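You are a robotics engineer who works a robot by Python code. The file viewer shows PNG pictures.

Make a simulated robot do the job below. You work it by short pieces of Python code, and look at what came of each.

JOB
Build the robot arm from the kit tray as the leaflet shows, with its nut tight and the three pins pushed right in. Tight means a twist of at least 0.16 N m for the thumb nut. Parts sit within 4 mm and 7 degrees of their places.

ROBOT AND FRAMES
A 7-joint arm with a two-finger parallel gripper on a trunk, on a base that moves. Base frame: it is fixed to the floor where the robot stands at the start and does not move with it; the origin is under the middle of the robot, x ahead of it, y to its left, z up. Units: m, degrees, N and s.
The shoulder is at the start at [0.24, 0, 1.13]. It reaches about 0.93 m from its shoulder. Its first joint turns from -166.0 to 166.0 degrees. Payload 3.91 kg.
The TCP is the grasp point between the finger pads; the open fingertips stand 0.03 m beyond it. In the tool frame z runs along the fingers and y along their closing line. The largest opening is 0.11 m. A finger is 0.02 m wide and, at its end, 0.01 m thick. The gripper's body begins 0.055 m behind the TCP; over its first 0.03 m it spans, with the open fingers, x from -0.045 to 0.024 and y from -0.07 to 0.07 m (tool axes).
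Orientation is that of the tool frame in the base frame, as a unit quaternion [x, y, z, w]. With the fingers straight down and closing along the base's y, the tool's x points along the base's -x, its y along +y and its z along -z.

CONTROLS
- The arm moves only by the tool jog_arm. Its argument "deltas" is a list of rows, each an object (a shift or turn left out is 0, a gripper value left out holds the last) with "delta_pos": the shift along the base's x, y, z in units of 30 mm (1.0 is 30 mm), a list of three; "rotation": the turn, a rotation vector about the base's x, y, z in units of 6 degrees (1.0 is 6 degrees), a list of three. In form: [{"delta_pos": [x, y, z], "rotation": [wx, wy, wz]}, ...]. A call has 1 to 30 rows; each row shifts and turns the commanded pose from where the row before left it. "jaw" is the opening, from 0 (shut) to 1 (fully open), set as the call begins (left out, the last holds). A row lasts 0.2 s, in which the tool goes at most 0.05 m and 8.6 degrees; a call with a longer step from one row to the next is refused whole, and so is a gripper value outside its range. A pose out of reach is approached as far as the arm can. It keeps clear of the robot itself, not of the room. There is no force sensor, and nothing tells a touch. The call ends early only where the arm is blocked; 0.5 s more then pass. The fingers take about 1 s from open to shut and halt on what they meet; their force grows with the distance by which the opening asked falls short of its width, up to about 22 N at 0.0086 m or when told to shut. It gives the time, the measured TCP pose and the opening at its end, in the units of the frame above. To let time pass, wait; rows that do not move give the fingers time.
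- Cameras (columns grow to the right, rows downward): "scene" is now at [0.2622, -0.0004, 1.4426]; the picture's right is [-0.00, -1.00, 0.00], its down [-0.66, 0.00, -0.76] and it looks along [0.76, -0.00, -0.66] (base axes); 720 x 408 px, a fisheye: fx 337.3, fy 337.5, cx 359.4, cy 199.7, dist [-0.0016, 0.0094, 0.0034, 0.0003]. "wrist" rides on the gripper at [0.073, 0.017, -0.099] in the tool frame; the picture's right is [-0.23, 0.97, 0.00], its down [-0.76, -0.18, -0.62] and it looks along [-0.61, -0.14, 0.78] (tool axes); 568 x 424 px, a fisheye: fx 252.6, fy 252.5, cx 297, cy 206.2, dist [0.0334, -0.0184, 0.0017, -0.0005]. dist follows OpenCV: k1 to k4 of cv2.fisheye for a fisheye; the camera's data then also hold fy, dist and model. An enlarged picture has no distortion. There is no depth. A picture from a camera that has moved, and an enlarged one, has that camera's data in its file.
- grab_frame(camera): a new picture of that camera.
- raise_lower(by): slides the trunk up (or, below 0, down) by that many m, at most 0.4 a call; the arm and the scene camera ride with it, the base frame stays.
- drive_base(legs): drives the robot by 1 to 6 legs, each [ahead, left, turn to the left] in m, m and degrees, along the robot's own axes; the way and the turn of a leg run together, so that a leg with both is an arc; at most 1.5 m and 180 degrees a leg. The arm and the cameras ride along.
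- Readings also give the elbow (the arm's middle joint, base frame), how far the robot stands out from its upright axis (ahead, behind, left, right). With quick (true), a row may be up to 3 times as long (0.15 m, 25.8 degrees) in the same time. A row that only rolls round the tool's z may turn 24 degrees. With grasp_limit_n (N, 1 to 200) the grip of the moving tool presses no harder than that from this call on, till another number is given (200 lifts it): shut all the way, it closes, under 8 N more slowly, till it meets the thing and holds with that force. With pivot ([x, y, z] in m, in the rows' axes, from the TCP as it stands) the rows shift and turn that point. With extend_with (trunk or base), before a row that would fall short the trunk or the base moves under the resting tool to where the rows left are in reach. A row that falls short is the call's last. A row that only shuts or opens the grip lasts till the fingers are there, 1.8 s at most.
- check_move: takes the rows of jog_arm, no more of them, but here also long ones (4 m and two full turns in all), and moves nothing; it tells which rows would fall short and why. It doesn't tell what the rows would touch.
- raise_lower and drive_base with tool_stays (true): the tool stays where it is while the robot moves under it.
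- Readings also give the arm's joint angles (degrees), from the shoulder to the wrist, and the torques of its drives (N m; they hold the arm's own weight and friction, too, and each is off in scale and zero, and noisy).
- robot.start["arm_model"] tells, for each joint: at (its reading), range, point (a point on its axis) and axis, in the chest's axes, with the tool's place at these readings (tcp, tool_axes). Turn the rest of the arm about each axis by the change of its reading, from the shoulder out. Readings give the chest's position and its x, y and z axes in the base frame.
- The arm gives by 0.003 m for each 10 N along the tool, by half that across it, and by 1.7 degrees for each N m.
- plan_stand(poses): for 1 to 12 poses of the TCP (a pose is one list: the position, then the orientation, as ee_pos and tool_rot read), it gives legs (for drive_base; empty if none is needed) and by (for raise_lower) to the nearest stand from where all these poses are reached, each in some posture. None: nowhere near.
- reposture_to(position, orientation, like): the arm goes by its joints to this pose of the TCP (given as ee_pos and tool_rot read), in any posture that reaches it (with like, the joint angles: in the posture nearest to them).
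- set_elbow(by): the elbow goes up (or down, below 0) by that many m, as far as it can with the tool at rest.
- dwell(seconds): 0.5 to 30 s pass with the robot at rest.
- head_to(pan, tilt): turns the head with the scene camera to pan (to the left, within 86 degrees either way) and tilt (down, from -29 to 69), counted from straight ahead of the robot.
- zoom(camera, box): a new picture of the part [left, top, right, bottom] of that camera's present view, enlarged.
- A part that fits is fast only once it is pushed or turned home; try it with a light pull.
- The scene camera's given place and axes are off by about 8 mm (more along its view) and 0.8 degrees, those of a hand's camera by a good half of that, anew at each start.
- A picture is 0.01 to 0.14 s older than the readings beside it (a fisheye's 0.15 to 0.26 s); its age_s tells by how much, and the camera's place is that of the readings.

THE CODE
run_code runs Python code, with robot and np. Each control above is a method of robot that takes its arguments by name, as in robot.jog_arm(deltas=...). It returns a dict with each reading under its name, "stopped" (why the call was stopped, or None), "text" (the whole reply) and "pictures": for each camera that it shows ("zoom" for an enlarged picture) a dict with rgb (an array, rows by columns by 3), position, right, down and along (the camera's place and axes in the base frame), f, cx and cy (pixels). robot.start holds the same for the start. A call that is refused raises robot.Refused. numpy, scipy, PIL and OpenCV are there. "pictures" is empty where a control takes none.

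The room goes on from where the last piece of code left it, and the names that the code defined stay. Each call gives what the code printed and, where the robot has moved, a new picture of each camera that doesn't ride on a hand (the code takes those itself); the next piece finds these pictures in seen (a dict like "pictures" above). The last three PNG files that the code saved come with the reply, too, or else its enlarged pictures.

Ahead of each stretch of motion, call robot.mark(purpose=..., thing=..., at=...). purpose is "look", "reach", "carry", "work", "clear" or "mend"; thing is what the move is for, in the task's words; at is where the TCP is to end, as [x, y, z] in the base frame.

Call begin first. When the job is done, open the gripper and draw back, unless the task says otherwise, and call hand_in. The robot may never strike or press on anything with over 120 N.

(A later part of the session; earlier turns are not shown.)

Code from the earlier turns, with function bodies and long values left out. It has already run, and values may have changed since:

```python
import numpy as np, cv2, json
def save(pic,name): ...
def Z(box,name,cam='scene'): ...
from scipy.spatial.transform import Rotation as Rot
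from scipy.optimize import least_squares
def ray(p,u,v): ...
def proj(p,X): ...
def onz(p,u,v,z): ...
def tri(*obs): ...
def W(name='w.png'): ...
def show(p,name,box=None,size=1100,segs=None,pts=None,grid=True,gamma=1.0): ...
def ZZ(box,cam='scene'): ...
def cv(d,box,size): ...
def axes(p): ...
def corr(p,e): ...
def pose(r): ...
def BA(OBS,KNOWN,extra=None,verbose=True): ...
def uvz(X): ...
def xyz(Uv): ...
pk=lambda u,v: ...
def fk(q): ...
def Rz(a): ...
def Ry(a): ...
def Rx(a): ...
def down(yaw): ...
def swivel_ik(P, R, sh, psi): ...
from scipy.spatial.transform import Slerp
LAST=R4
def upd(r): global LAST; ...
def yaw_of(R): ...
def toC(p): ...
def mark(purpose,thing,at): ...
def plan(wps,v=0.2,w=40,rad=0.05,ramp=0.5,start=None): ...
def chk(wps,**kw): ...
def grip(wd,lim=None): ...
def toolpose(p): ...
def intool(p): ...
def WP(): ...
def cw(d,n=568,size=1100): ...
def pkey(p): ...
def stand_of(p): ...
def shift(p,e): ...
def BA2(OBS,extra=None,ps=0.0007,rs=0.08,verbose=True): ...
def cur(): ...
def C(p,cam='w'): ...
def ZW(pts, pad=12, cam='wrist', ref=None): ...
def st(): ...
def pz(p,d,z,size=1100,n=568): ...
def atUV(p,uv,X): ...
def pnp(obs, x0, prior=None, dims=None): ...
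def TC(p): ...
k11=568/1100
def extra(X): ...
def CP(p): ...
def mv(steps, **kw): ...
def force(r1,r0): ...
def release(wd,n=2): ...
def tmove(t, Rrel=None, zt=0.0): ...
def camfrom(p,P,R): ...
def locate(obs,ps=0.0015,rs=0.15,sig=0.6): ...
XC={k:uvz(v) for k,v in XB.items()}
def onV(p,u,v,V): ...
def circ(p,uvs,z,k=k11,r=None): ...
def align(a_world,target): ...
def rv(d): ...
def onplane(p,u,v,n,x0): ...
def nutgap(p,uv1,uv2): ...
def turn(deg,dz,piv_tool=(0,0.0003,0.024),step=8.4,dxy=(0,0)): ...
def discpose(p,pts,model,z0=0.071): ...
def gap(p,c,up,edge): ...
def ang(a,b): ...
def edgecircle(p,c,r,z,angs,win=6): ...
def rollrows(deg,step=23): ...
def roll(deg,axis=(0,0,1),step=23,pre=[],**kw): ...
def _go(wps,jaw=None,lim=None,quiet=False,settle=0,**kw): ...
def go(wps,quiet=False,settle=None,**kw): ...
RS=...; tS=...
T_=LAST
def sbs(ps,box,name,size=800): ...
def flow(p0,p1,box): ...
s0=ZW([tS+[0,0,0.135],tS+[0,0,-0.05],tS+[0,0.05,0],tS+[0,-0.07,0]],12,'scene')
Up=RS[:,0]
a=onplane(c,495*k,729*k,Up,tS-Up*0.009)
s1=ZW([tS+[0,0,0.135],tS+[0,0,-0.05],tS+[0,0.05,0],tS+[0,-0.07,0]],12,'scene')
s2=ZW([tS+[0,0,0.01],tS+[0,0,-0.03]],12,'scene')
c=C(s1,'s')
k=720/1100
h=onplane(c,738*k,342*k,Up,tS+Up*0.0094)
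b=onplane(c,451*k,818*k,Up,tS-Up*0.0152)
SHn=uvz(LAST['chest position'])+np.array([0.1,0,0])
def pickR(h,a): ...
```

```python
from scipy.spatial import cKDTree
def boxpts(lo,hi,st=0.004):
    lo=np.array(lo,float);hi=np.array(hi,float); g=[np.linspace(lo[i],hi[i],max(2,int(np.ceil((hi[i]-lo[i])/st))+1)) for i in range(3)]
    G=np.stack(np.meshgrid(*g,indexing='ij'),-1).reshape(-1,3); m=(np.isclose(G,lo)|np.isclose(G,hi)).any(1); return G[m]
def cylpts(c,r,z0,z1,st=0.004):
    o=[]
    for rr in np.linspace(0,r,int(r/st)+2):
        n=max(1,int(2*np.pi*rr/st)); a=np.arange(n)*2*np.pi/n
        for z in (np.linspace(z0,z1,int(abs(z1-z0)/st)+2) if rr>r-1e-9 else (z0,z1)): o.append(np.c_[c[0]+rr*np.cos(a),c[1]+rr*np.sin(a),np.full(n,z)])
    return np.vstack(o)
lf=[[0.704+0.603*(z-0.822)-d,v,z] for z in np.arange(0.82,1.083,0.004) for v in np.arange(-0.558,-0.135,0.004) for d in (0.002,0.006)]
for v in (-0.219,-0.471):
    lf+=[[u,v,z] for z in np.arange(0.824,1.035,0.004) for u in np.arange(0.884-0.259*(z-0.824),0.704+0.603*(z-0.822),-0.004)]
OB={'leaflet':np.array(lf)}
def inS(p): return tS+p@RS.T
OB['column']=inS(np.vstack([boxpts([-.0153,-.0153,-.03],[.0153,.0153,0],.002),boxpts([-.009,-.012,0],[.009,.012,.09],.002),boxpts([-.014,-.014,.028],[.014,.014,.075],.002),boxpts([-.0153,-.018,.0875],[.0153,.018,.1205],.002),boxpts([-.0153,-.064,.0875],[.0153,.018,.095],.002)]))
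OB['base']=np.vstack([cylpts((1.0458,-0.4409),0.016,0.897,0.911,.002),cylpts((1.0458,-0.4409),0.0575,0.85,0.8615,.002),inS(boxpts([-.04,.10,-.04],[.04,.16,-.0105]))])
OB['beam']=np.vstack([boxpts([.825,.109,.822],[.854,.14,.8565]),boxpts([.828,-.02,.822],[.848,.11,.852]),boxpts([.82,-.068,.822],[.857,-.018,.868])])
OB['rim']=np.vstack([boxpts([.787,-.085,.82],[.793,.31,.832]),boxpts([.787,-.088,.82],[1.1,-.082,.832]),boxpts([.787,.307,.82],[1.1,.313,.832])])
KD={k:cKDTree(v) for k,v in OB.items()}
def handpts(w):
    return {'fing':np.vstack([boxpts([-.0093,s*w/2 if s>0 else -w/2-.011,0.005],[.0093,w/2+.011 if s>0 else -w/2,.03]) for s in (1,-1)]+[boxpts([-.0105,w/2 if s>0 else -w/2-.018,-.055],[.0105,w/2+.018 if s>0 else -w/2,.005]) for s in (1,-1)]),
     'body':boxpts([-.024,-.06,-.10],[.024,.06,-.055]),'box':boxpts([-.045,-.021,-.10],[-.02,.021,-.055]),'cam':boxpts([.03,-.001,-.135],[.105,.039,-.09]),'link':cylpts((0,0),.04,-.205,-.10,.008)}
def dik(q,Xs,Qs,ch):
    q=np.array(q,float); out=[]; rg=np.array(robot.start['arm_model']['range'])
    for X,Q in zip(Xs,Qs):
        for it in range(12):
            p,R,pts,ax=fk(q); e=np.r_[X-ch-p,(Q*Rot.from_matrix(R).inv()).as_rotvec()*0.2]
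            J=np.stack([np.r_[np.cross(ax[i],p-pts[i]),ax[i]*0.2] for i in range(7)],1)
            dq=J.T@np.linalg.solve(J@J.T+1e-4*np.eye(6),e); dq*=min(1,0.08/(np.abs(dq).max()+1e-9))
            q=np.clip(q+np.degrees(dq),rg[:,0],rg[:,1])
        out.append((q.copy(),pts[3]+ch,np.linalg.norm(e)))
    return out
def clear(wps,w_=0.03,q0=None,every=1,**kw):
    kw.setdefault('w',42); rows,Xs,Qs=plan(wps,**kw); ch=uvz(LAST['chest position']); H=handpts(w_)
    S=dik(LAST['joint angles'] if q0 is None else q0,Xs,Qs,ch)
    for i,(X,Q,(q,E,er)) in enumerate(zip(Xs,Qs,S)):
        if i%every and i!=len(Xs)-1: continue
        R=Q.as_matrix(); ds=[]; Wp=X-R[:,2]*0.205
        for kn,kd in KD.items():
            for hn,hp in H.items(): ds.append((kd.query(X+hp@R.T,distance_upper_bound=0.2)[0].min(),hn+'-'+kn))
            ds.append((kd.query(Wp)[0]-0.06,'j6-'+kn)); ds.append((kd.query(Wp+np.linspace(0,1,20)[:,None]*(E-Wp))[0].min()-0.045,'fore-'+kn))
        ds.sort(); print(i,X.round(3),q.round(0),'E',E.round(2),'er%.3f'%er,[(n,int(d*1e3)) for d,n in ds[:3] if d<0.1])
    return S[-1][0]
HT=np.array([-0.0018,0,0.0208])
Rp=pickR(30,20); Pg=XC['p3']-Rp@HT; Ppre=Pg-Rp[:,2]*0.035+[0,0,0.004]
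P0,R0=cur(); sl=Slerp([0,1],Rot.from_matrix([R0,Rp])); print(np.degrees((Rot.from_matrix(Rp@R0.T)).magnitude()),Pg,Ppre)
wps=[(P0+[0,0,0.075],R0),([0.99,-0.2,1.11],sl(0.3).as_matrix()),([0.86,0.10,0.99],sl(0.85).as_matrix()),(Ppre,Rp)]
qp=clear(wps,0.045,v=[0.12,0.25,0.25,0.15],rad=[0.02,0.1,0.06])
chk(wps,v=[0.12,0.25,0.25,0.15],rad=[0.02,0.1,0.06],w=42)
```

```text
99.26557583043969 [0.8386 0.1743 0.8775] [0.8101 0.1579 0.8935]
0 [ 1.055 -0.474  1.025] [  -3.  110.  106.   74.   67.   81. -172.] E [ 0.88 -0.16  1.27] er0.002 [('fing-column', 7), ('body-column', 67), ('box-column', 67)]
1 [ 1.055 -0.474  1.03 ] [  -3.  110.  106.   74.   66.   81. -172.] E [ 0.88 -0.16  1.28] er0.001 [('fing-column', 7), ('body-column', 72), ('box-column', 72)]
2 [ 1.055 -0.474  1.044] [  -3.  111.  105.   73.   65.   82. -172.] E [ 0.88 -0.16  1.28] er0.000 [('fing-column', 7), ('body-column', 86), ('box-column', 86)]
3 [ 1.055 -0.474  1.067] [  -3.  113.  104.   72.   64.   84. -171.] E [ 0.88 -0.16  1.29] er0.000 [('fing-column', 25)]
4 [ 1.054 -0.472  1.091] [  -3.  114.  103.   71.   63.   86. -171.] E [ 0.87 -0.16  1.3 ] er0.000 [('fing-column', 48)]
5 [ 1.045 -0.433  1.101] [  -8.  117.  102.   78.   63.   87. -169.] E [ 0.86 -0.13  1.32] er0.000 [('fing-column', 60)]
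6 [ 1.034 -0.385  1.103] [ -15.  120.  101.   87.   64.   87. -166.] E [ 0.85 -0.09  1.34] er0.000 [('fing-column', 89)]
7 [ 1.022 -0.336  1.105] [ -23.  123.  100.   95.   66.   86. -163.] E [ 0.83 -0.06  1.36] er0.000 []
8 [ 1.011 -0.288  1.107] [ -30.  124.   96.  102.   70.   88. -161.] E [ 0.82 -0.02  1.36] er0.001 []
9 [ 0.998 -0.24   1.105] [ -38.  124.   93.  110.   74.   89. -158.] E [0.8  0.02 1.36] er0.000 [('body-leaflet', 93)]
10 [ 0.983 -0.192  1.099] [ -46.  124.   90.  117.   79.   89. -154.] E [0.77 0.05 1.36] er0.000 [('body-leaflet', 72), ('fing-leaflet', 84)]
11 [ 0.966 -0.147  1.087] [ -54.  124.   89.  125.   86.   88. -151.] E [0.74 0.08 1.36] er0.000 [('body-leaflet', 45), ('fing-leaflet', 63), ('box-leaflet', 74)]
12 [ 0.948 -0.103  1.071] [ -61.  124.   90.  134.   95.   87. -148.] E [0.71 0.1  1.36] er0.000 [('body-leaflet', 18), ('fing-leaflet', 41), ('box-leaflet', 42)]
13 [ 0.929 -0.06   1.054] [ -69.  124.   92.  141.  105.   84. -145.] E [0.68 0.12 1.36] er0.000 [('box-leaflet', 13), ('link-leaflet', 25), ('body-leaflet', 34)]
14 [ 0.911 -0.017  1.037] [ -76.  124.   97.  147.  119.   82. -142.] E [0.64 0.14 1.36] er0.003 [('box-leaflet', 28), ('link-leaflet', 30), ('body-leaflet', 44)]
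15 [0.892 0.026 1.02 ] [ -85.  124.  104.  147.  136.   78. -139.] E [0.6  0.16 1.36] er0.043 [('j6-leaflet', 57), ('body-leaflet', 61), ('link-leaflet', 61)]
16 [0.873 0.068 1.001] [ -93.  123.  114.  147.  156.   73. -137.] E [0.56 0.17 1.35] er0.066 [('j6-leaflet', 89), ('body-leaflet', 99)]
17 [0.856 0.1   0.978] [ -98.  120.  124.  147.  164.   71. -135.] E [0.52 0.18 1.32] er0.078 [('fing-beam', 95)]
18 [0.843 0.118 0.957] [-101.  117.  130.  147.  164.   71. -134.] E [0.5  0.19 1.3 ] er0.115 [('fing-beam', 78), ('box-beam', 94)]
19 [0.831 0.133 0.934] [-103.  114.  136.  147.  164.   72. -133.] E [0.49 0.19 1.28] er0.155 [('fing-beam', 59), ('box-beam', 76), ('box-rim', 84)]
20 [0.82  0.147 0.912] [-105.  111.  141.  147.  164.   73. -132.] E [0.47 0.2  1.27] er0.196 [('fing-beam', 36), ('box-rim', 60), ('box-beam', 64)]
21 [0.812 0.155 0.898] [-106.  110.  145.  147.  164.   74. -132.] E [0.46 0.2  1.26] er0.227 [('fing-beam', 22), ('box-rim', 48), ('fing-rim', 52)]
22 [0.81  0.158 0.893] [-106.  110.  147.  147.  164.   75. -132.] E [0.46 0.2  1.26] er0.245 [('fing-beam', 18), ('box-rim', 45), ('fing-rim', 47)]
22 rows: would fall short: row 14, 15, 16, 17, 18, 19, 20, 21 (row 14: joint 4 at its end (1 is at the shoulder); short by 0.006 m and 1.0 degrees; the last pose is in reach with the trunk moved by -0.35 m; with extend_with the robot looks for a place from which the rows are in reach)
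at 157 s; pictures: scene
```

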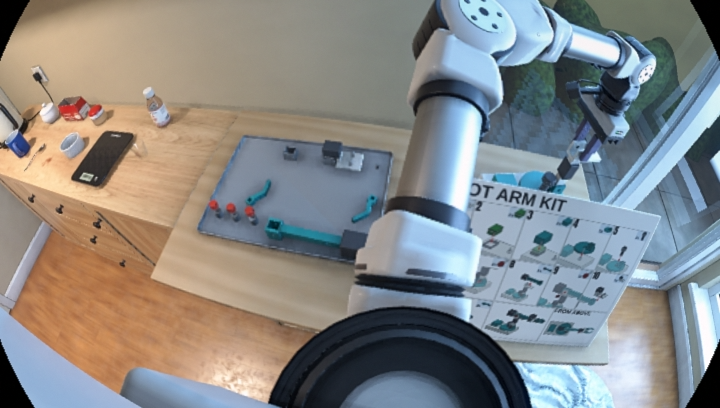

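```python
def hp(h,p): return Rz(h)@Ry(-p)@down(180)
Rp=pickR(-25,20); Pg=XC['p1']-Rp@HT; Ppre=Pg-Rp[:,2]*0.035+[0,0,0.004]
print(Pg,Ppre)
wps=[(P0+[0,0,0.075],R0),([1.0,-0.2,1.10],hp(60,3)),([0.93,0.10,1.04],hp(10,25)),([0.83,0.27,0.96],hp(-18,55)),(Ppre,Rp)]
kw=dict(v=[0.12,0.25,0.25,0.22,0.15],rad=[0.02,0.1,0.1,0.06])
qp=clear(wps,0.045,**kw)
chk(wps,w=42,**kw)
```

```text
[0.8355 0.2821 0.8775] [0.8057 0.296  0.8935]
0 [ 1.055 -0.474  1.025] [  -3.  110.  106.   74.   67.   81. -172.] E [ 0.88 -0.16  1.27] er0.002 [('fing-column', 7), ('body-column', 67), ('box-column', 67)]
1 [ 1.055 -0.474  1.03 ] [  -3.  110.  106.   74.   66.   81. -172.] E [ 0.88 -0.16  1.28] er0.001 [('fing-column', 7), ('body-column', 72), ('box-column', 72)]
2 [ 1.055 -0.474  1.044] [  -3.  111.  105.   73.   65.   82. -172.] E [ 0.88 -0.16  1.28] er0.000 [('fing-column', 7), ('body-column', 86), ('box-column', 86)]
3 [ 1.055 -0.474  1.067] [  -3.  113.  104.   72.   64.   84. -171.] E [ 0.88 -0.16  1.29] er0.000 [('fing-column', 25)]
4 [ 1.054 -0.472  1.091] [  -3.  114.  103.   71.   63.   86. -171.] E [ 0.87 -0.16  1.3 ] er0.000 [('fing-column', 48)]
5 [ 1.047 -0.435  1.1  ] [  -9.  116.  101.   78.   63.   86. -164.] E [ 0.87 -0.12  1.31] er0.000 [('fing-column', 58)]
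6 [ 1.037 -0.386  1.1  ] [ -18.  117.   98.   86.   63.   85. -156.] E [ 0.86 -0.08  1.32] er0.000 [('fing-column', 81)]
7 [ 1.027 -0.337  1.1  ] [ -26.  118.   95.   93.   64.   85. -147.] E [ 0.84 -0.03  1.33] er0.000 []
8 [ 1.018 -0.288  1.1  ] [ -35.  118.   92.   99.   65.   85. -138.] E [0.82 0.01 1.33] er0.000 []
9 [ 1.008 -0.239  1.098] [ -43.  117.   90.  104.   66.   85. -127.] E [0.8  0.05 1.33] er0.000 []
10 [ 0.997 -0.191  1.094] [ -51.  116.   87.  109.   68.   85. -116.] E [0.77 0.09 1.32] er0.000 [('body-leaflet', 99)]
11 [ 0.987 -0.144  1.088] [ -59.  115.   86.  115.   72.   84. -107.] E [0.74 0.12 1.32] er0.000 [('body-leaflet', 85), ('fing-leaflet', 92), ('box-leaflet', 97)]
12 [ 0.976 -0.098  1.08 ] [-67. 114.  84. 120.  77.  82. -97.] E [0.7  0.15 1.31] er0.000 [('box-leaflet', 80), ('body-leaflet', 93)]
13 [ 0.965 -0.051  1.07 ] [-76. 112.  83. 124.  82.  80. -86.] E [0.66 0.17 1.3 ] er0.000 [('box-leaflet', 87)]
14 [ 0.954 -0.005  1.061] [-84. 109.  83. 126.  87.  77. -73.] E [0.61 0.19 1.28] er0.000 []
15 [0.943 0.041 1.051] [-92. 105.  84. 128.  91.  73. -59.] E [0.56 0.2  1.26] er0.000 []
16 [0.928 0.085 1.039] [-100.  102.   85.  128.   94.   69.  -44.] E [0.51 0.21 1.24] er0.000 []
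17 [0.912 0.124 1.026] [-108.   97.   86.  128.   96.   62.  -30.] E [0.46 0.21 1.21] er0.000 []
18 [0.894 0.161 1.011] [-116.   90.   88.  126.   94.   56.  -13.] E [0.41 0.2  1.17] er0.000 []
19 [0.874 0.196 0.995] [-122.   84.   89.  122.   88.   53.    7.] E [0.38 0.18 1.12] er0.000 []
20 [0.853 0.231 0.978] [-126.   77.   89.  116.   79.   53.   28.] E [0.36 0.16 1.08] er0.000 []
21 [0.836 0.259 0.96 ] [-128.   70.   88.  108.   71.   58.   47.] E [0.36 0.15 1.04] er0.000 []
22 [0.823 0.277 0.939] [-129.   64.   87.  102.   66.   62.   59.] E [0.36 0.13 1.01] er0.000 [('fing-rim', 84), ('box-rim', 98)]
23 [0.813 0.288 0.915] [-129.   59.   86.   95.   62.   66.   70.] E [0.37 0.12 0.98] er0.000 [('fing-rim', 61), ('box-rim', 73), ('body-rim', 87)]
24 [0.808 0.294 0.899] [-128.   56.   85.   91.   59.   69.   76.] E [0.38 0.12 0.96] er0.000 [('fing-rim', 47), ('box-rim', 60), ('body-rim', 72)]
25 [0.806 0.296 0.894] [-128.   55.   84.   89.   58.   70.   78.] E [0.38 0.11 0.96] er0.000 [('fing-rim', 42), ('box-rim', 57), ('body-rim', 67)]
25 rows: would fall short: row 19 (row 19: the arm would meet the robot's body; short by 0.031 m and 6.0 degrees; another posture of the arm reaches the last pose; with extend_with the robot looks for a place from which the rows are in reach)
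at 157 s; pictures: scene
```

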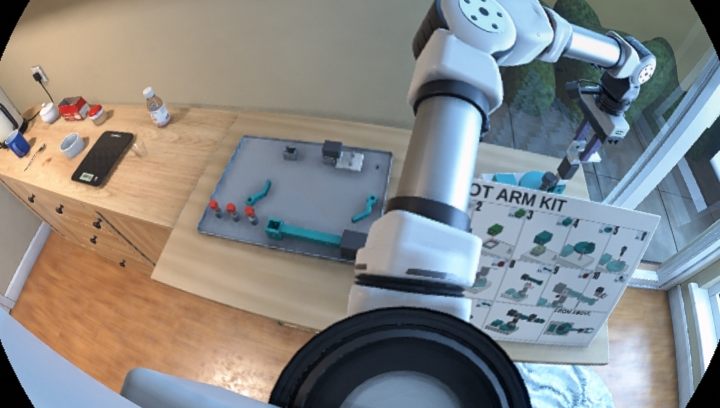

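```python
def chk2(wps,**kw):
    kw.setdefault('w',42); rows,Xs,Qs=plan(wps,**kw); return len(rows),robot.check_move(deltas=rows[:30])['text'][:170]
for h_ in (-10,-25,-40):
  Rp=pickR(h_,20); Pg=XC['p1']-Rp@HT; Ppre=Pg-Rp[:,2]*0.035+[0,0,0.004]
  for nm,mid in {'a':[([1.02,-0.2,1.10],hp(55,0)),([0.97,0.12,1.03],hp(h_+20,15)),([0.85,0.30,0.95],hp(h_,50))],
               'b':[([1.02,-0.2,1.10],hp(45,0)),([0.96,0.12,1.02],hp(h_+5,10)),([0.84,0.30,0.94],hp(h_,45))],
               'c':[([1.02,-0.2,1.10],hp(65,5)),([0.98,0.14,1.02],hp(h_+40,30)),([0.86,0.30,0.95],hp(h_+10,58))]}.items():
    wps=[(P0+[0,0,0.075],R0)]+mid+[(Ppre,Rp)]
    print(h_,nm,chk2(wps,**kw))
```

```text
-10 a (26, "would fall short: row 21 (row 21: the arm would meet the robot's body; short by 0.019 m and 3.0 degrees; another posture of the arm reaches the last pose; with extend_wit")
-10 b (28, "would fall short: row 23 (row 23: the arm would meet the robot's body; short by 0.025 m and 4.0 degrees; another posture of the arm reaches the last pose; with extend_wit")
-10 c (26, "would fall short: row 21, 23, 24, 25, 26 (row 21: the arm would meet the robot's body; short by 0.042 m and 8.0 degrees; another posture of the arm reaches the last pose;")
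-25 a (27, "would fall short: row 24 (row 24: the arm would meet the robot's body; short by 0.031 m and 7.0 degrees; another posture of the arm reaches the last pose; with extend_wit")
-25 b (29, "would fall short: row 25 (row 25: the arm would meet the robot's body; short by 0.023 m and 5.0 degrees; another posture of the arm reaches the last pose; with extend_wit")
-25 c (26, "would fall short: row 20 (row 20: the arm would meet the robot's body; short by 0.007 m and 1.0 degrees; another posture of the arm reaches the last pose; with extend_wit")
-40 a (29, 'every row is in reach')
-40 b (31, 'every row is in reach')
-40 c (27, 'every row is in reach')
at 157 s; pictures: scene
```

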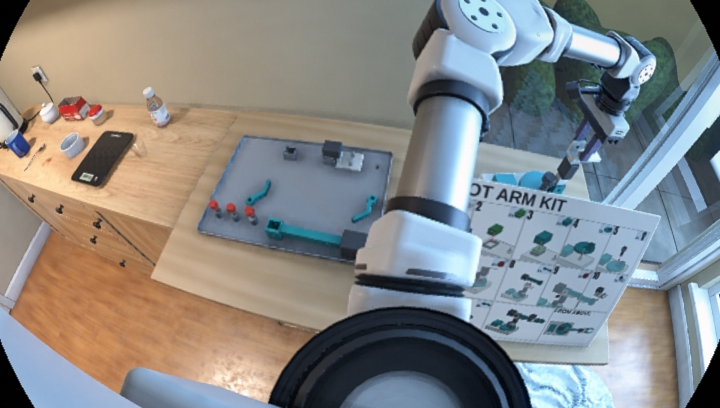

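```python
sc=C(seen['scene'],'s')
for nm,(u,v) in dict(tableFL=(152,279),tableBL=(243,110),cab_corner=(170,233),cab_front=(60,200),phone=(90,183)).items():
    print(nm,[onz(sc,u,v,z).round(3) for z in (0.78,0.817,0.9)])
Rp=pickR(-40,20); Pg=XC['p1']-Rp@HT; Ppre=Pg-Rp[:,2]*0.035+[0,0,0.004]
wps=[(P0+[0,0,0.075],R0),([1.02,-0.2,1.10],hp(65,5)),([0.98,0.14,1.02],hp(0,30)),([0.86,0.30,0.95],hp(-30,58)),(Ppre,Rp)]
qp=clear(wps,0.045,every=2,**kw); print('wrist',Pg-Rp[:,2]*0.205)
print(chk2(wps+[(Pg,Rp),(Pg+[0,0,0.04],Rp)],v=0.3,w=60))
z_=ZZ([130,90,330,290],'scene'); show(z_,'s3.png')
```

```text
tableFL [array([0.669, 0.406, 0.78 ]), array([0.662, 0.376, 0.817]), array([0.647, 0.309, 0.9  ])]
tableBL [array([1.248, 0.409, 0.78 ]), array([1.208, 0.379, 0.817]), array([1.12 , 0.311, 0.9  ])]
cab_corner [array([0.794, 0.417, 0.78 ]), array([0.781, 0.386, 0.817]), array([0.75 , 0.317, 0.9  ])]
cab_front [array([0.787, 0.938, 0.78 ]), array([0.773, 0.878, 0.817]), array([0.743, 0.743, 0.9  ])]
phone [array([0.875, 0.835, 0.78 ]), array([0.857, 0.781, 0.817]), array([0.816, 0.659, 0.9  ])]
0 [ 1.055 -0.474  1.025] [  -3.  110.  106.   74.   67.   81. -172.] E [ 0.88 -0.16  1.27] er0.002 [('fing-column', 7), ('body-column', 67), ('box-column', 67)]
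2 [ 1.055 -0.474  1.044] [  -3.  111.  105.   73.   65.   82. -172.] E [ 0.88 -0.16  1.28] er0.000 [('fing-column', 7), ('body-column', 86), ('box-column', 86)]
4 [ 1.055 -0.473  1.089] [  -3.  114.  103.   71.   63.   86. -171.] E [ 0.87 -0.16  1.3 ] er0.000 [('fing-column', 47)]
6 [ 1.044 -0.388  1.1  ] [ -17.  117.   99.   84.   63.   86. -157.] E [ 0.86 -0.08  1.32] er0.000 [('fing-column', 80)]
8 [ 1.031 -0.29   1.1  ] [ -32.  118.   94.   96.   65.   86. -140.] E [ 0.83 -0.    1.33] er0.000 []
10 [ 1.019 -0.194  1.094] [ -47.  117.   90.  105.   69.   85. -120.] E [0.78 0.07 1.33] er0.000 []
12 [ 1.01  -0.112  1.079] [ -61.  115.   88.  114.   77.   81. -102.] E [0.73 0.12 1.32] er0.000 []
14 [ 1.    -0.031  1.06 ] [-75. 112.  87. 120.  87.  75. -81.] E [0.66 0.17 1.3 ] er0.000 []
16 [0.99  0.051 1.041] [-87. 106.  88. 121.  93.  66. -55.] E [0.59 0.2  1.26] er0.000 []
18 [0.971 0.128 1.02 ] [-99.  99.  90. 119.  93.  58. -25.] E [0.52 0.21 1.22] er0.000 []
20 [0.936 0.198 0.994] [-110.   87.   90.  113.   84.   52.   11.] E [0.45 0.21 1.14] er0.000 []
22 [0.888 0.263 0.966] [-117.   73.   86.  100.   68.   60.   50.] E [0.41 0.18 1.06] er0.000 []
24 [0.846 0.301 0.932] [-117.   65.   82.   85.   57.   74.   75.] E [0.42 0.17 1.01] er0.000 [('fing-rim', 77), ('box-rim', 87)]
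26 [0.817 0.307 0.898] [-116.   60.   81.   75.   52.   84.   87.] E [0.43 0.16 0.99] er0.000 [('fing-rim', 46), ('box-rim', 59), ('body-rim', 71)]
27 [0.813 0.307 0.894] [-116.   60.   81.   73.   51.   85.   89.] E [0.43 0.16 0.99] er0.000 [('fing-rim', 42), ('box-rim', 57), ('body-rim', 68)]
wrist [0.6906 0.4101 0.9477]
(20, 'every row is in reach')
at 157 s; pictures: scene, s3.png
```

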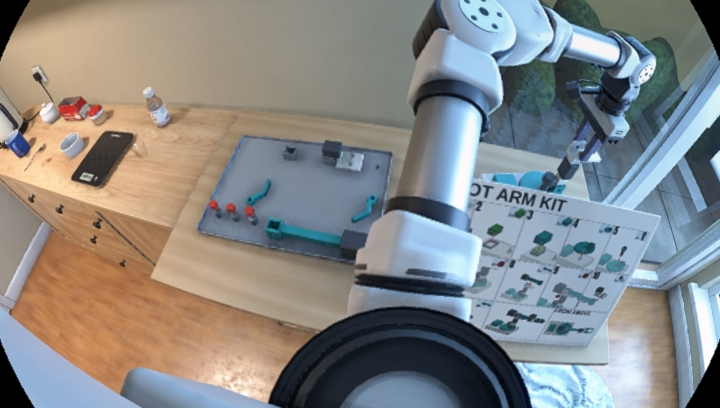

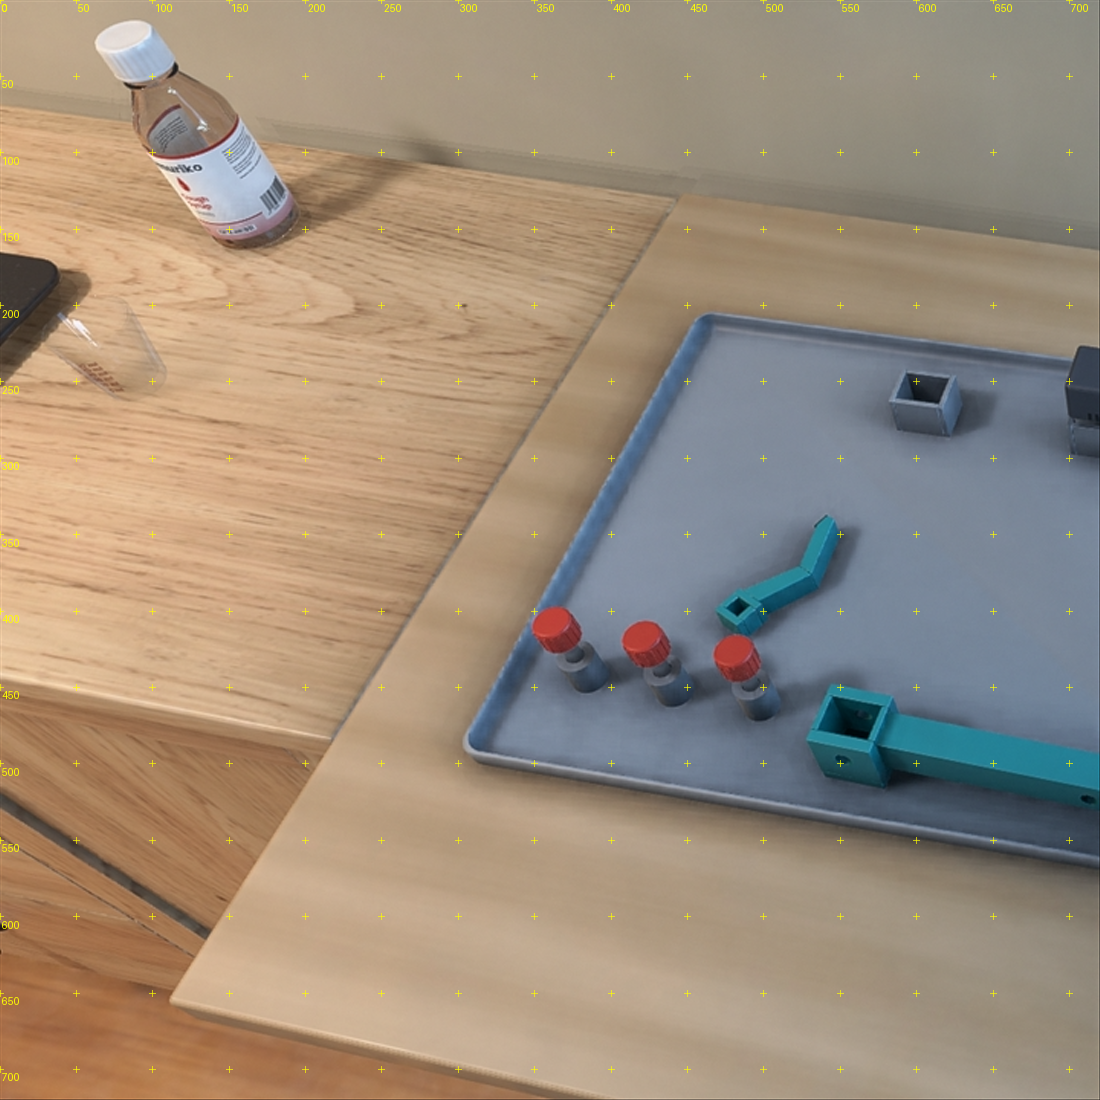

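```python
mark('clear','column',[1.0548,-0.474,1.10])
upd(robot.jog_arm(deltas=[{'delta_pos':[0,0,0.1]},{},{}],jaw=0.046/0.11))
print(LAST['width'])
mark('reach','first pin',Pg)
P0,R0=cur()
wps=[(P0+[0,0,0.075],R0),([1.02,-0.2,1.10],hp(65,5)),([0.98,0.14,1.02],hp(0,30)),([0.86,0.30,0.95],hp(-30,58)),(Ppre,Rp)]
if LAST['width']>0.036:
    go(wps,**kw)
    wA=WP(); show(wA,'w0.png')
    zA=ZW([XC['p1']+[0,0,0.005],XC['p1']-[0,0,0.05]],15); show(zA,'w1.png')
    sA=ZW([XC['p1']+[0,0,0.005],XC['p1']-[0,0,0.05]],15,'scene'); show(sA,'s1.png')
```

```text
0.0459
t 164.1 P [0.8127 0.3054 0.8953] yaw 140.11 z-axis [ 0.7217 -0.6011 -0.3434] w 0.0459 stop None | read-pic mm [-1.8  1.4 -1.2] 
  q [-115.7, 57.3, 76.8, 73.3, 55.1, 87.2, 87.4] elbow [0.4393 0.1497 0.9738] chestz 1.1622 tq [-0.61, 18.08, -6.94, 4.03, -1.11, -0.2, -0.09]
  NOTE ["joints allow a turn about the tool's z of: [90.0, -300.0]"]
  rows 27 err mm [-0.3 -2.   1.7] deg [ 0.27 -0.11  0.11]
at 164 s; pictures: scene, w0.png, w1.png, s1.png
```

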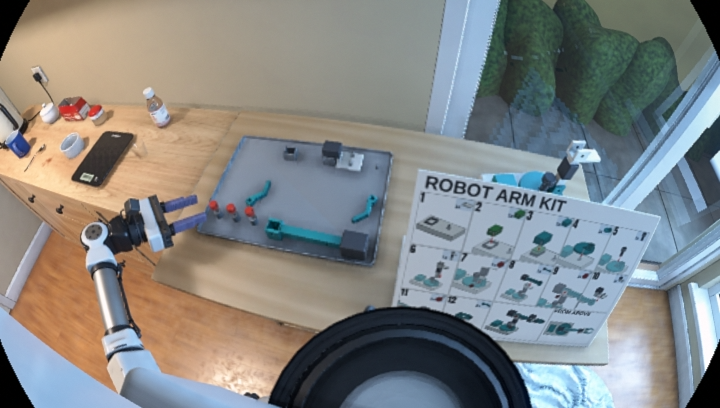

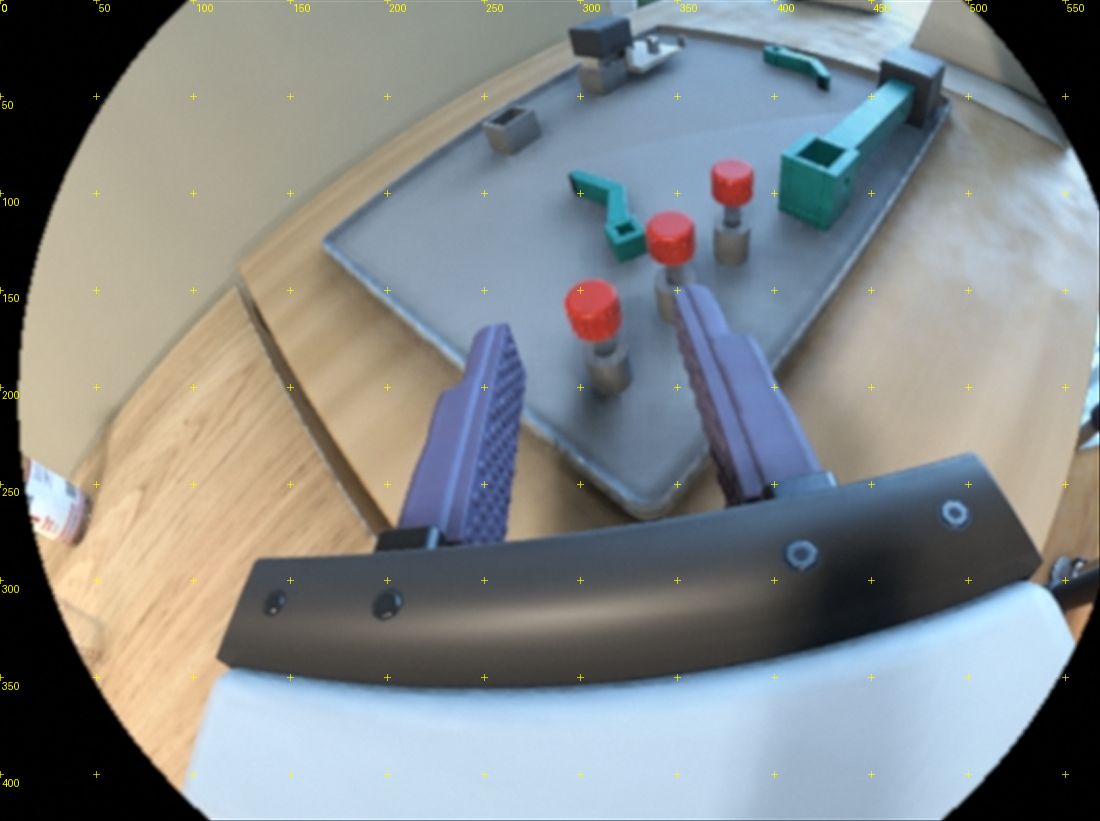

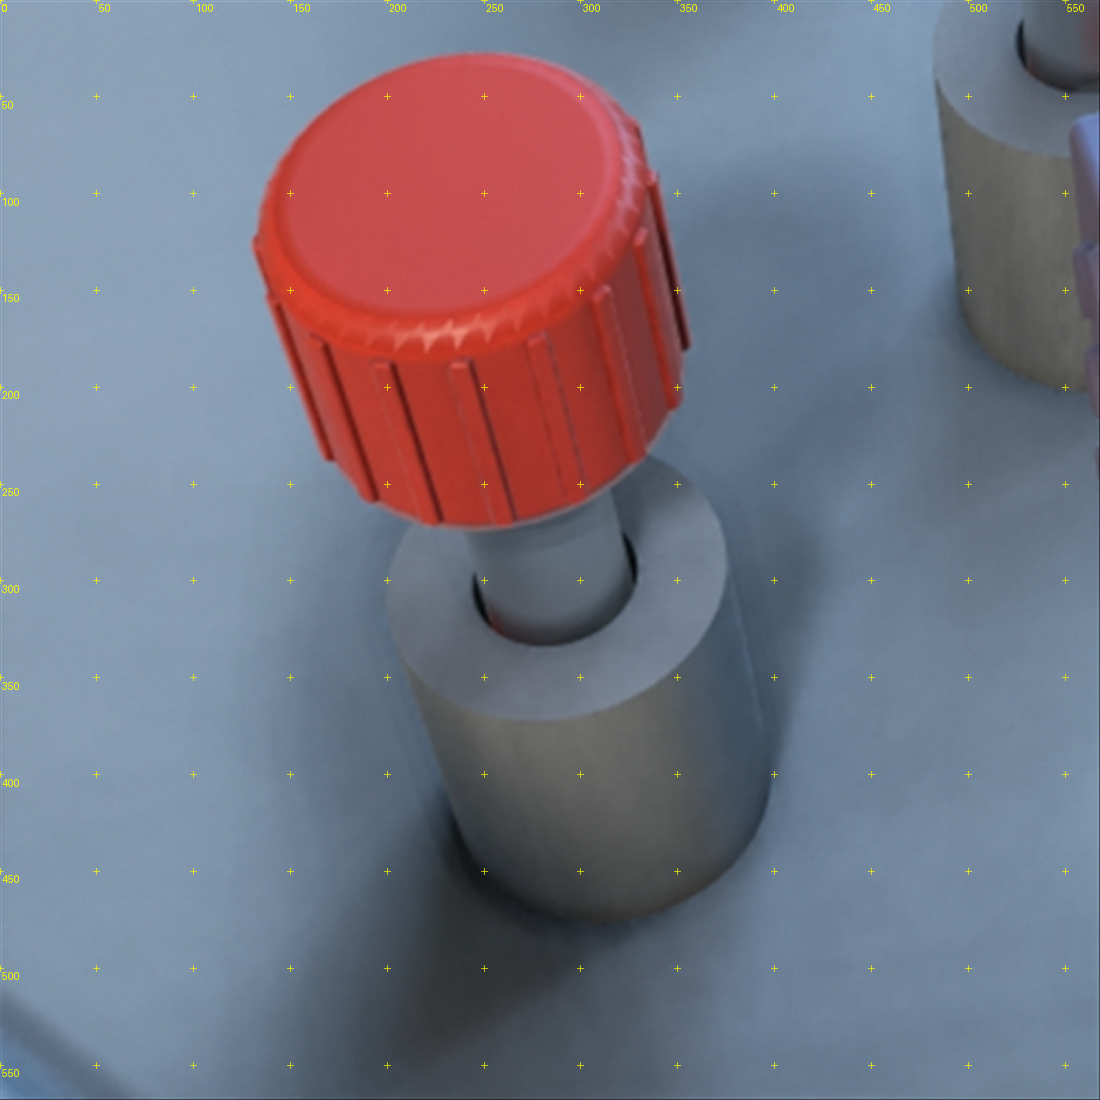

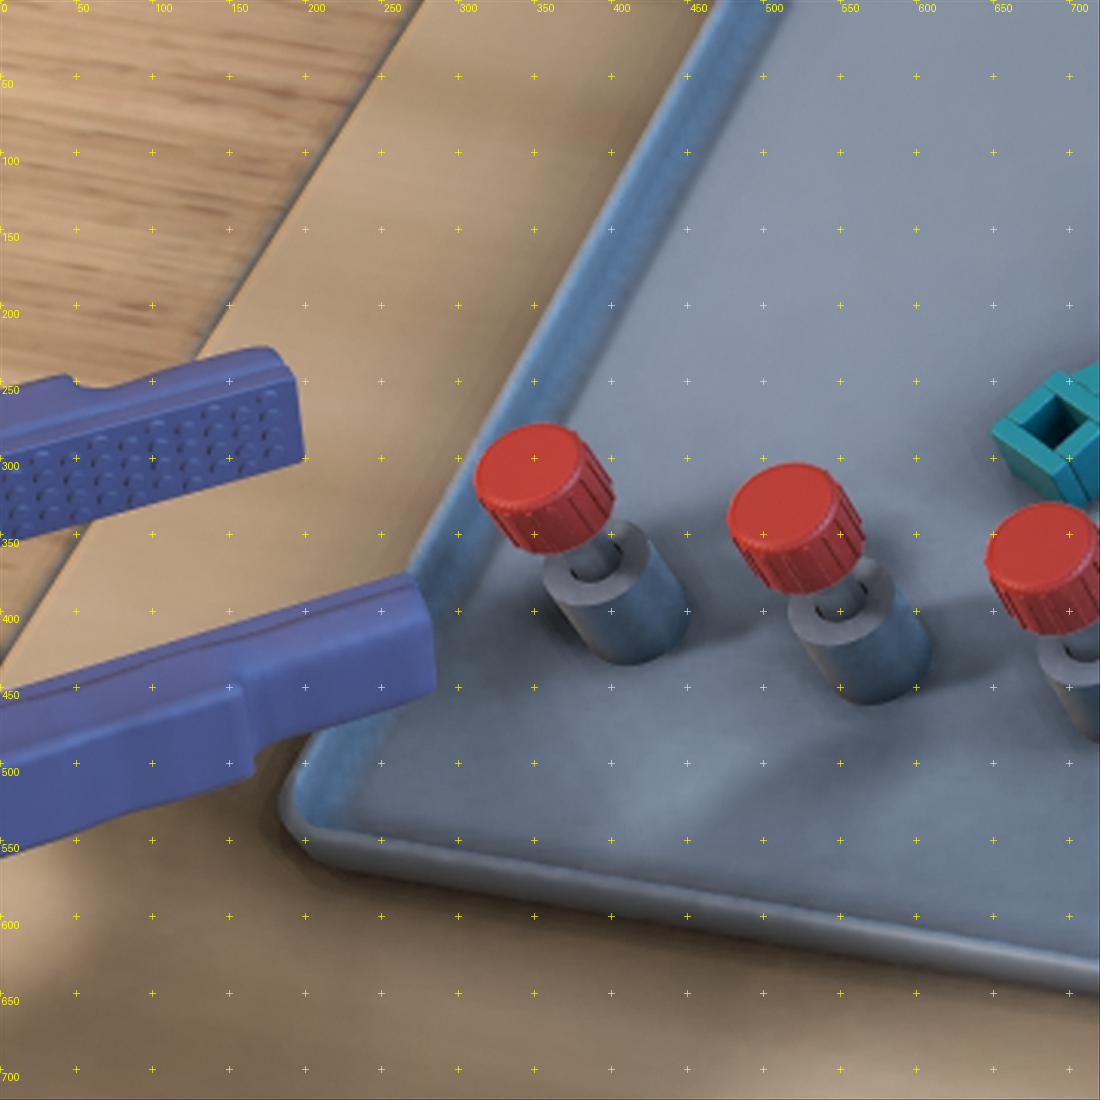

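```python
cw_=C(zA,'w'); cs=C(sA,'s'); s7=720/1100
ht,e=tri((cw_,445*k11,187*k11),(cs,531*s7,470*s7)); print('head top',ht,e)
hh,e=tri((cw_,557*k11,580*k11),(cs,595*s7,560*s7)); print('holder top',hh,e)
P,R=cur()
for nm,t,uv in [('upper',[0.0093,-0.023,0.03],(293,372)),('lower',[-0.0093,-0.023,0.03],(305,459))]:
    X=P+R@np.array(t); print(nm,proj(cs,[X])[0]/s7,uv)
def ring(c,ax,r,n=40):
    ax=np.array(ax,float); ax/=np.linalg.norm(ax); a=np.cross(ax,[0.3,0.5,0.81]); a/=np.linalg.norm(a); b=np.cross(ax,a); t=np.linspace(0,2*np.pi,n+1)
    p=np.array(c)+r*(np.cos(t)[:,None]*a+np.sin(t)[:,None]*b); return [(p[i],p[i+1]) for i in range(n)]
# wrist camera alone: vertical pin
def fitpin(c,top,hold,dz):
    def f(x): return np.r_[proj(c,[x])[0]-np.array(top)*k11,proj(c,[x-[0,0,dz]])[0]-np.array(hold)*k11]
    s=least_squares(f,XC['p1']); return s.x,s.fun.round(1)
for dz in (0.026,0.027,0.028): print(dz,fitpin(cw_,(445,187),(557,580),dz))
hw=onz(cw_,445*k11,187*k11,ht[2]); print(hw)
Z=[0,0,1]
show(cw_,'w1.png',segs=ring(hw,Z,0.0073)+ring(hw-[0,0,0.012],Z,0.009)+ring(hw-[0,0,0.0015],Z,0.009)+ring([hw[0],hw[1],hh[2]],Z,0.009)+ring([hw[0],hw[1],hh[2]],Z,0.0043)+ring([hw[0],hw[1],0.8215],Z,0.009),grid=False)
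```

```text
head top [0.8537 0.2715 0.8724] [0.0018, 0.0018]
holder top [0.8538 0.2719 0.8433] [0.0013, 0.0013]
upper [295.5387 363.9494] (293, 372)
lower [304.5954 443.8228] (305, 459)
0.026 (array([0.8427, 0.2801, 0.8888]), array([ 0.2, -0. , -0.2,  0.1]))
0.027 (array([0.8459, 0.278 , 0.8848]), array([ 0.2, -0. , -0.2,  0.1]))
0.028 (array([0.8491, 0.2758, 0.8808]), array([ 0.2, -0. , -0.2,  0.1]))
[0.856  0.2713 0.8724]
at 164 s; pictures: w1.png
```

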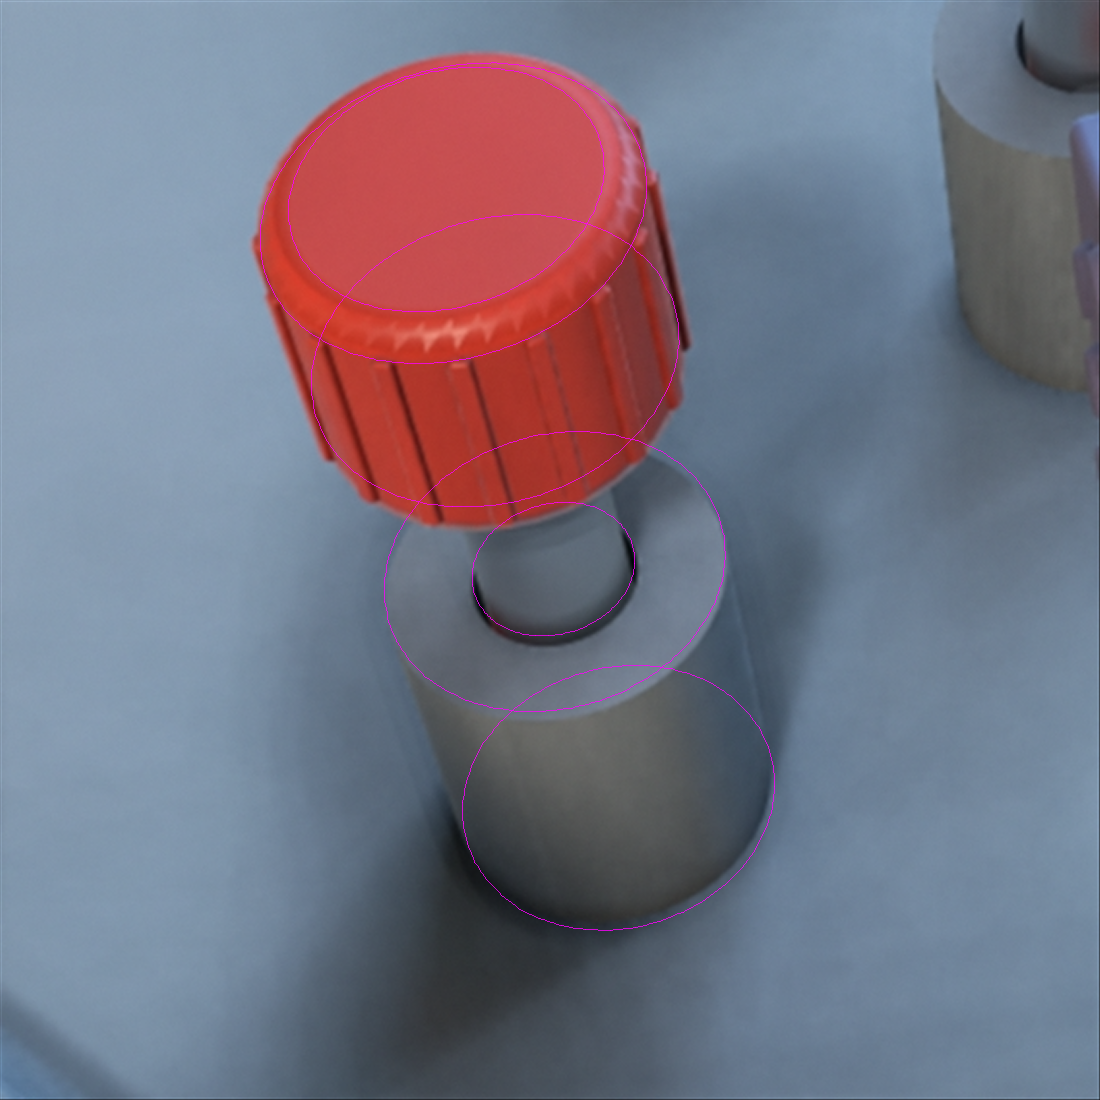

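```python
HT=np.array([0.0001,0,0.0201]); P,R=cur(); Pg=hw-R@HT; print(Pg,Pg-P)
mark('reach','first pin',Pg)
mv([(Pg-P,None)],v=0.07,jaw=0.032)
def pinsegs(top,d,L=0.05):
    top=np.array(top); d=np.array(d); return ring(top,d,0.0073)+ring(top+d*0.0015,d,0.009)+ring(top+d*0.014,d,0.009)+ring(top+d*L,d,0.004)
zB=ZW([hw+[0,0,0.005],hw-[0,0,0.05]],22); cB=C(zB,'w'); show(cB,'w1.png',segs=pinsegs(hw,[0,0,-1]),grid=False)
sB=ZW([hw+[0,0,0.005],hw-[0,0,0.05]],15,'scene'); show(sB,'s1.png')
```

```text
[0.8415 0.2834 0.8792] [ 0.0288 -0.022  -0.0161]
t 166.0 P [0.8423 0.2848 0.8773] yaw 140.13 z-axis [ 0.7221 -0.6023 -0.3403] w 0.0315 stop None | read-pic mm [-0.5  0.5 -0.5] 
  q [-114.2, 54.9, 78.1, 75.2, 56.9, 83.4, 86.7] elbow [0.4476 0.1452 0.9594] chestz 1.1622 tq [-0.53, 16.73, -6.89, 4.12, -1.15, -0.07, -0.02]
  NOTE ["joints allow a turn about the tool's z of: [90.0, -300.0]"]
  rows 6 err mm [ 0.8  1.4 -1.8] deg [-0.26 -0.04  0.02]
at 166 s; pictures: scene, w1.png, s1.png
```

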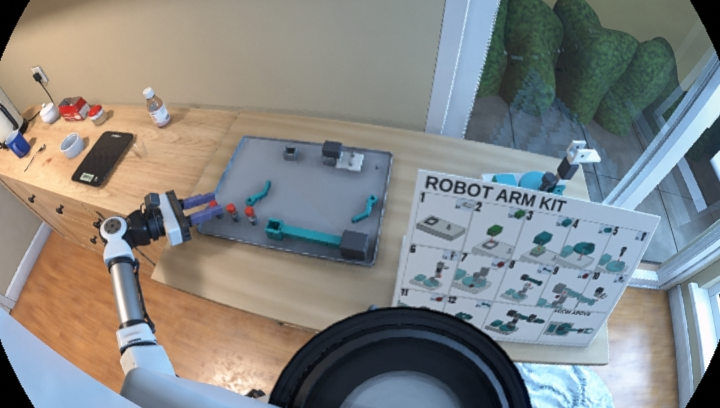

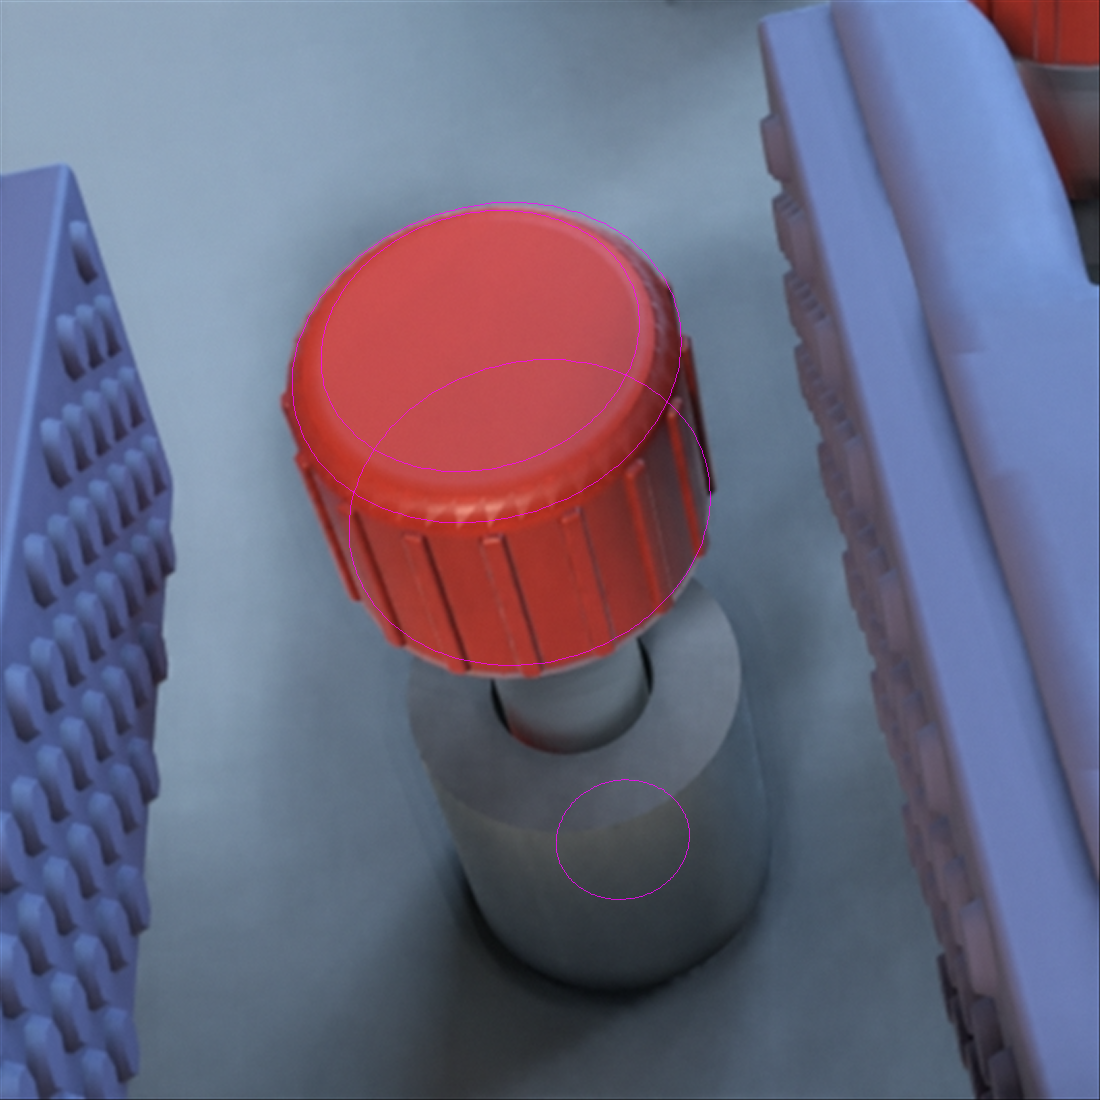

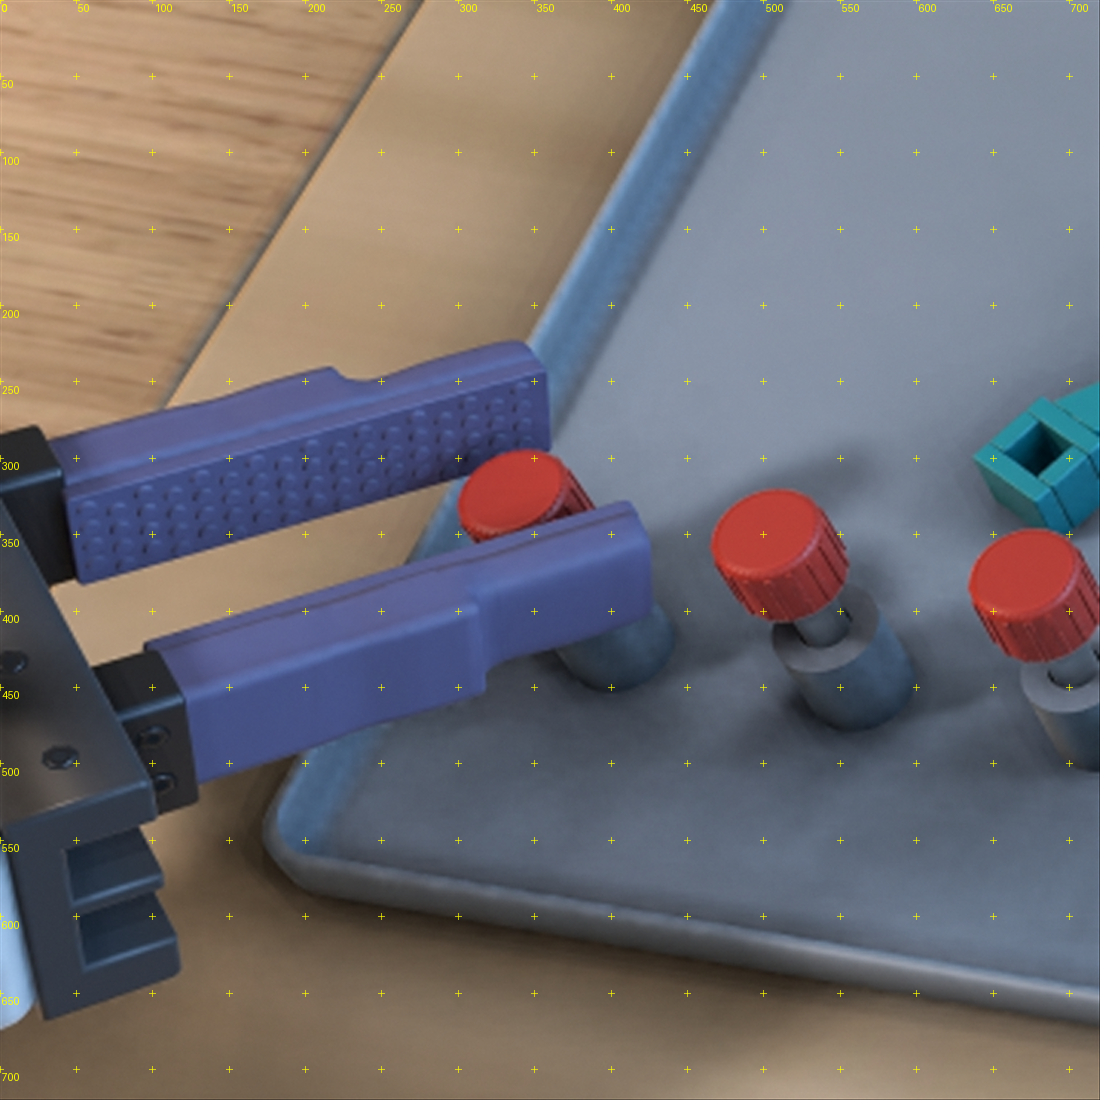

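```python
P,R=cur(); cs=C(sB,'s'); hw2=0.0315/2
ref=[([0.0093,-hw2,0.03],(546,371)),([-0.0093,-hw2,0.03],(551,449)),([0.0093,hw2,0.03],(626,500))]
d=np.array([np.array(uv)-proj(cs,[P+R@np.array(t)])[0]/s7 for t,uv in ref]); print(d)
dm=d.mean(0)
X,e=tri((cB,481*k11,346*k11),(cs,(511-dm[0])*s7,(493-dm[1])*s7)); print(X,e,'tool',R.T@(X-P))
print('by hw',R.T@(hw-P))
tB=TC(zB)
for t in ([0.0093,-hw2,0.03],[-0.0093,-hw2,0.03],[0.0093,hw2,0.03]): print(proj(tB,[t])[0]/k11)
for zt in (0.016,0.018,0.02): print(onz(tB,481*k11,346*k11,zt))
```

```text
[[ 5.3524 11.9232]
 [ 5.6689 12.2555]
 [ 7.6051 19.295 ]]
[0.8539 0.2725 0.8744] [0.0003, 0.0003] tool [0.003  0.002  0.0168]
by hw [0.0018 0.0016 0.0197]
[ 80.1827 160.119 ]
[181.0698 475.3781]
[742.9606  23.5028]
[0.0037 0.0019 0.016 ]
[0.0025 0.0018 0.018 ]
[0.0012 0.0016 0.02  ]
at 166 s; pictures: none, as the robot has not moved
```

```python
dP=R@np.array([0.0027,0.0019,-0.0025]); print(dP)
mv([(dP,None)],v=0.03,quiet=True,settle=1)
grip(0.0,lim=200)
robot.dwell(seconds=0.5)
zC=ZW([hw+[0,0,0.005],hw-[0,0,0.05]],22); tC_=TC(zC)
a_=20.; dpin=np.array([-np.cos(np.radians(a_)),0,np.sin(np.radians(a_))])
show(tC_,'w1.png',segs=pinsegs(HT,dpin),grid=False)
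sC=ZW([hw+[0,0,0.005],hw-[0,0,0.05]],15,'scene'); show(sC,'s1.png')
```

```text
[-0.0023 -0.0005  0.0034]
t 167.5 P [0.8391 0.2856 0.8821] yaw 140.14 z-axis [ 0.722  -0.6022 -0.3408] w 0.0166 stop None | read-pic mm [ 0.   0.7 -2.1] 
  q [-114.6, 55.1, 78.0, 75.7, 56.8, 83.6, 86.3] elbow [0.4501 0.1405 0.9621] chestz 1.1622 tq [-0.43, 16.27, -6.84, 4.21, -1.16, -0.07, -0.02]
  NOTE ["joints allow a turn about the tool's z of: [90.0, -300.0]"]
at 168 s; pictures: scene, w1.png, s1.png
```

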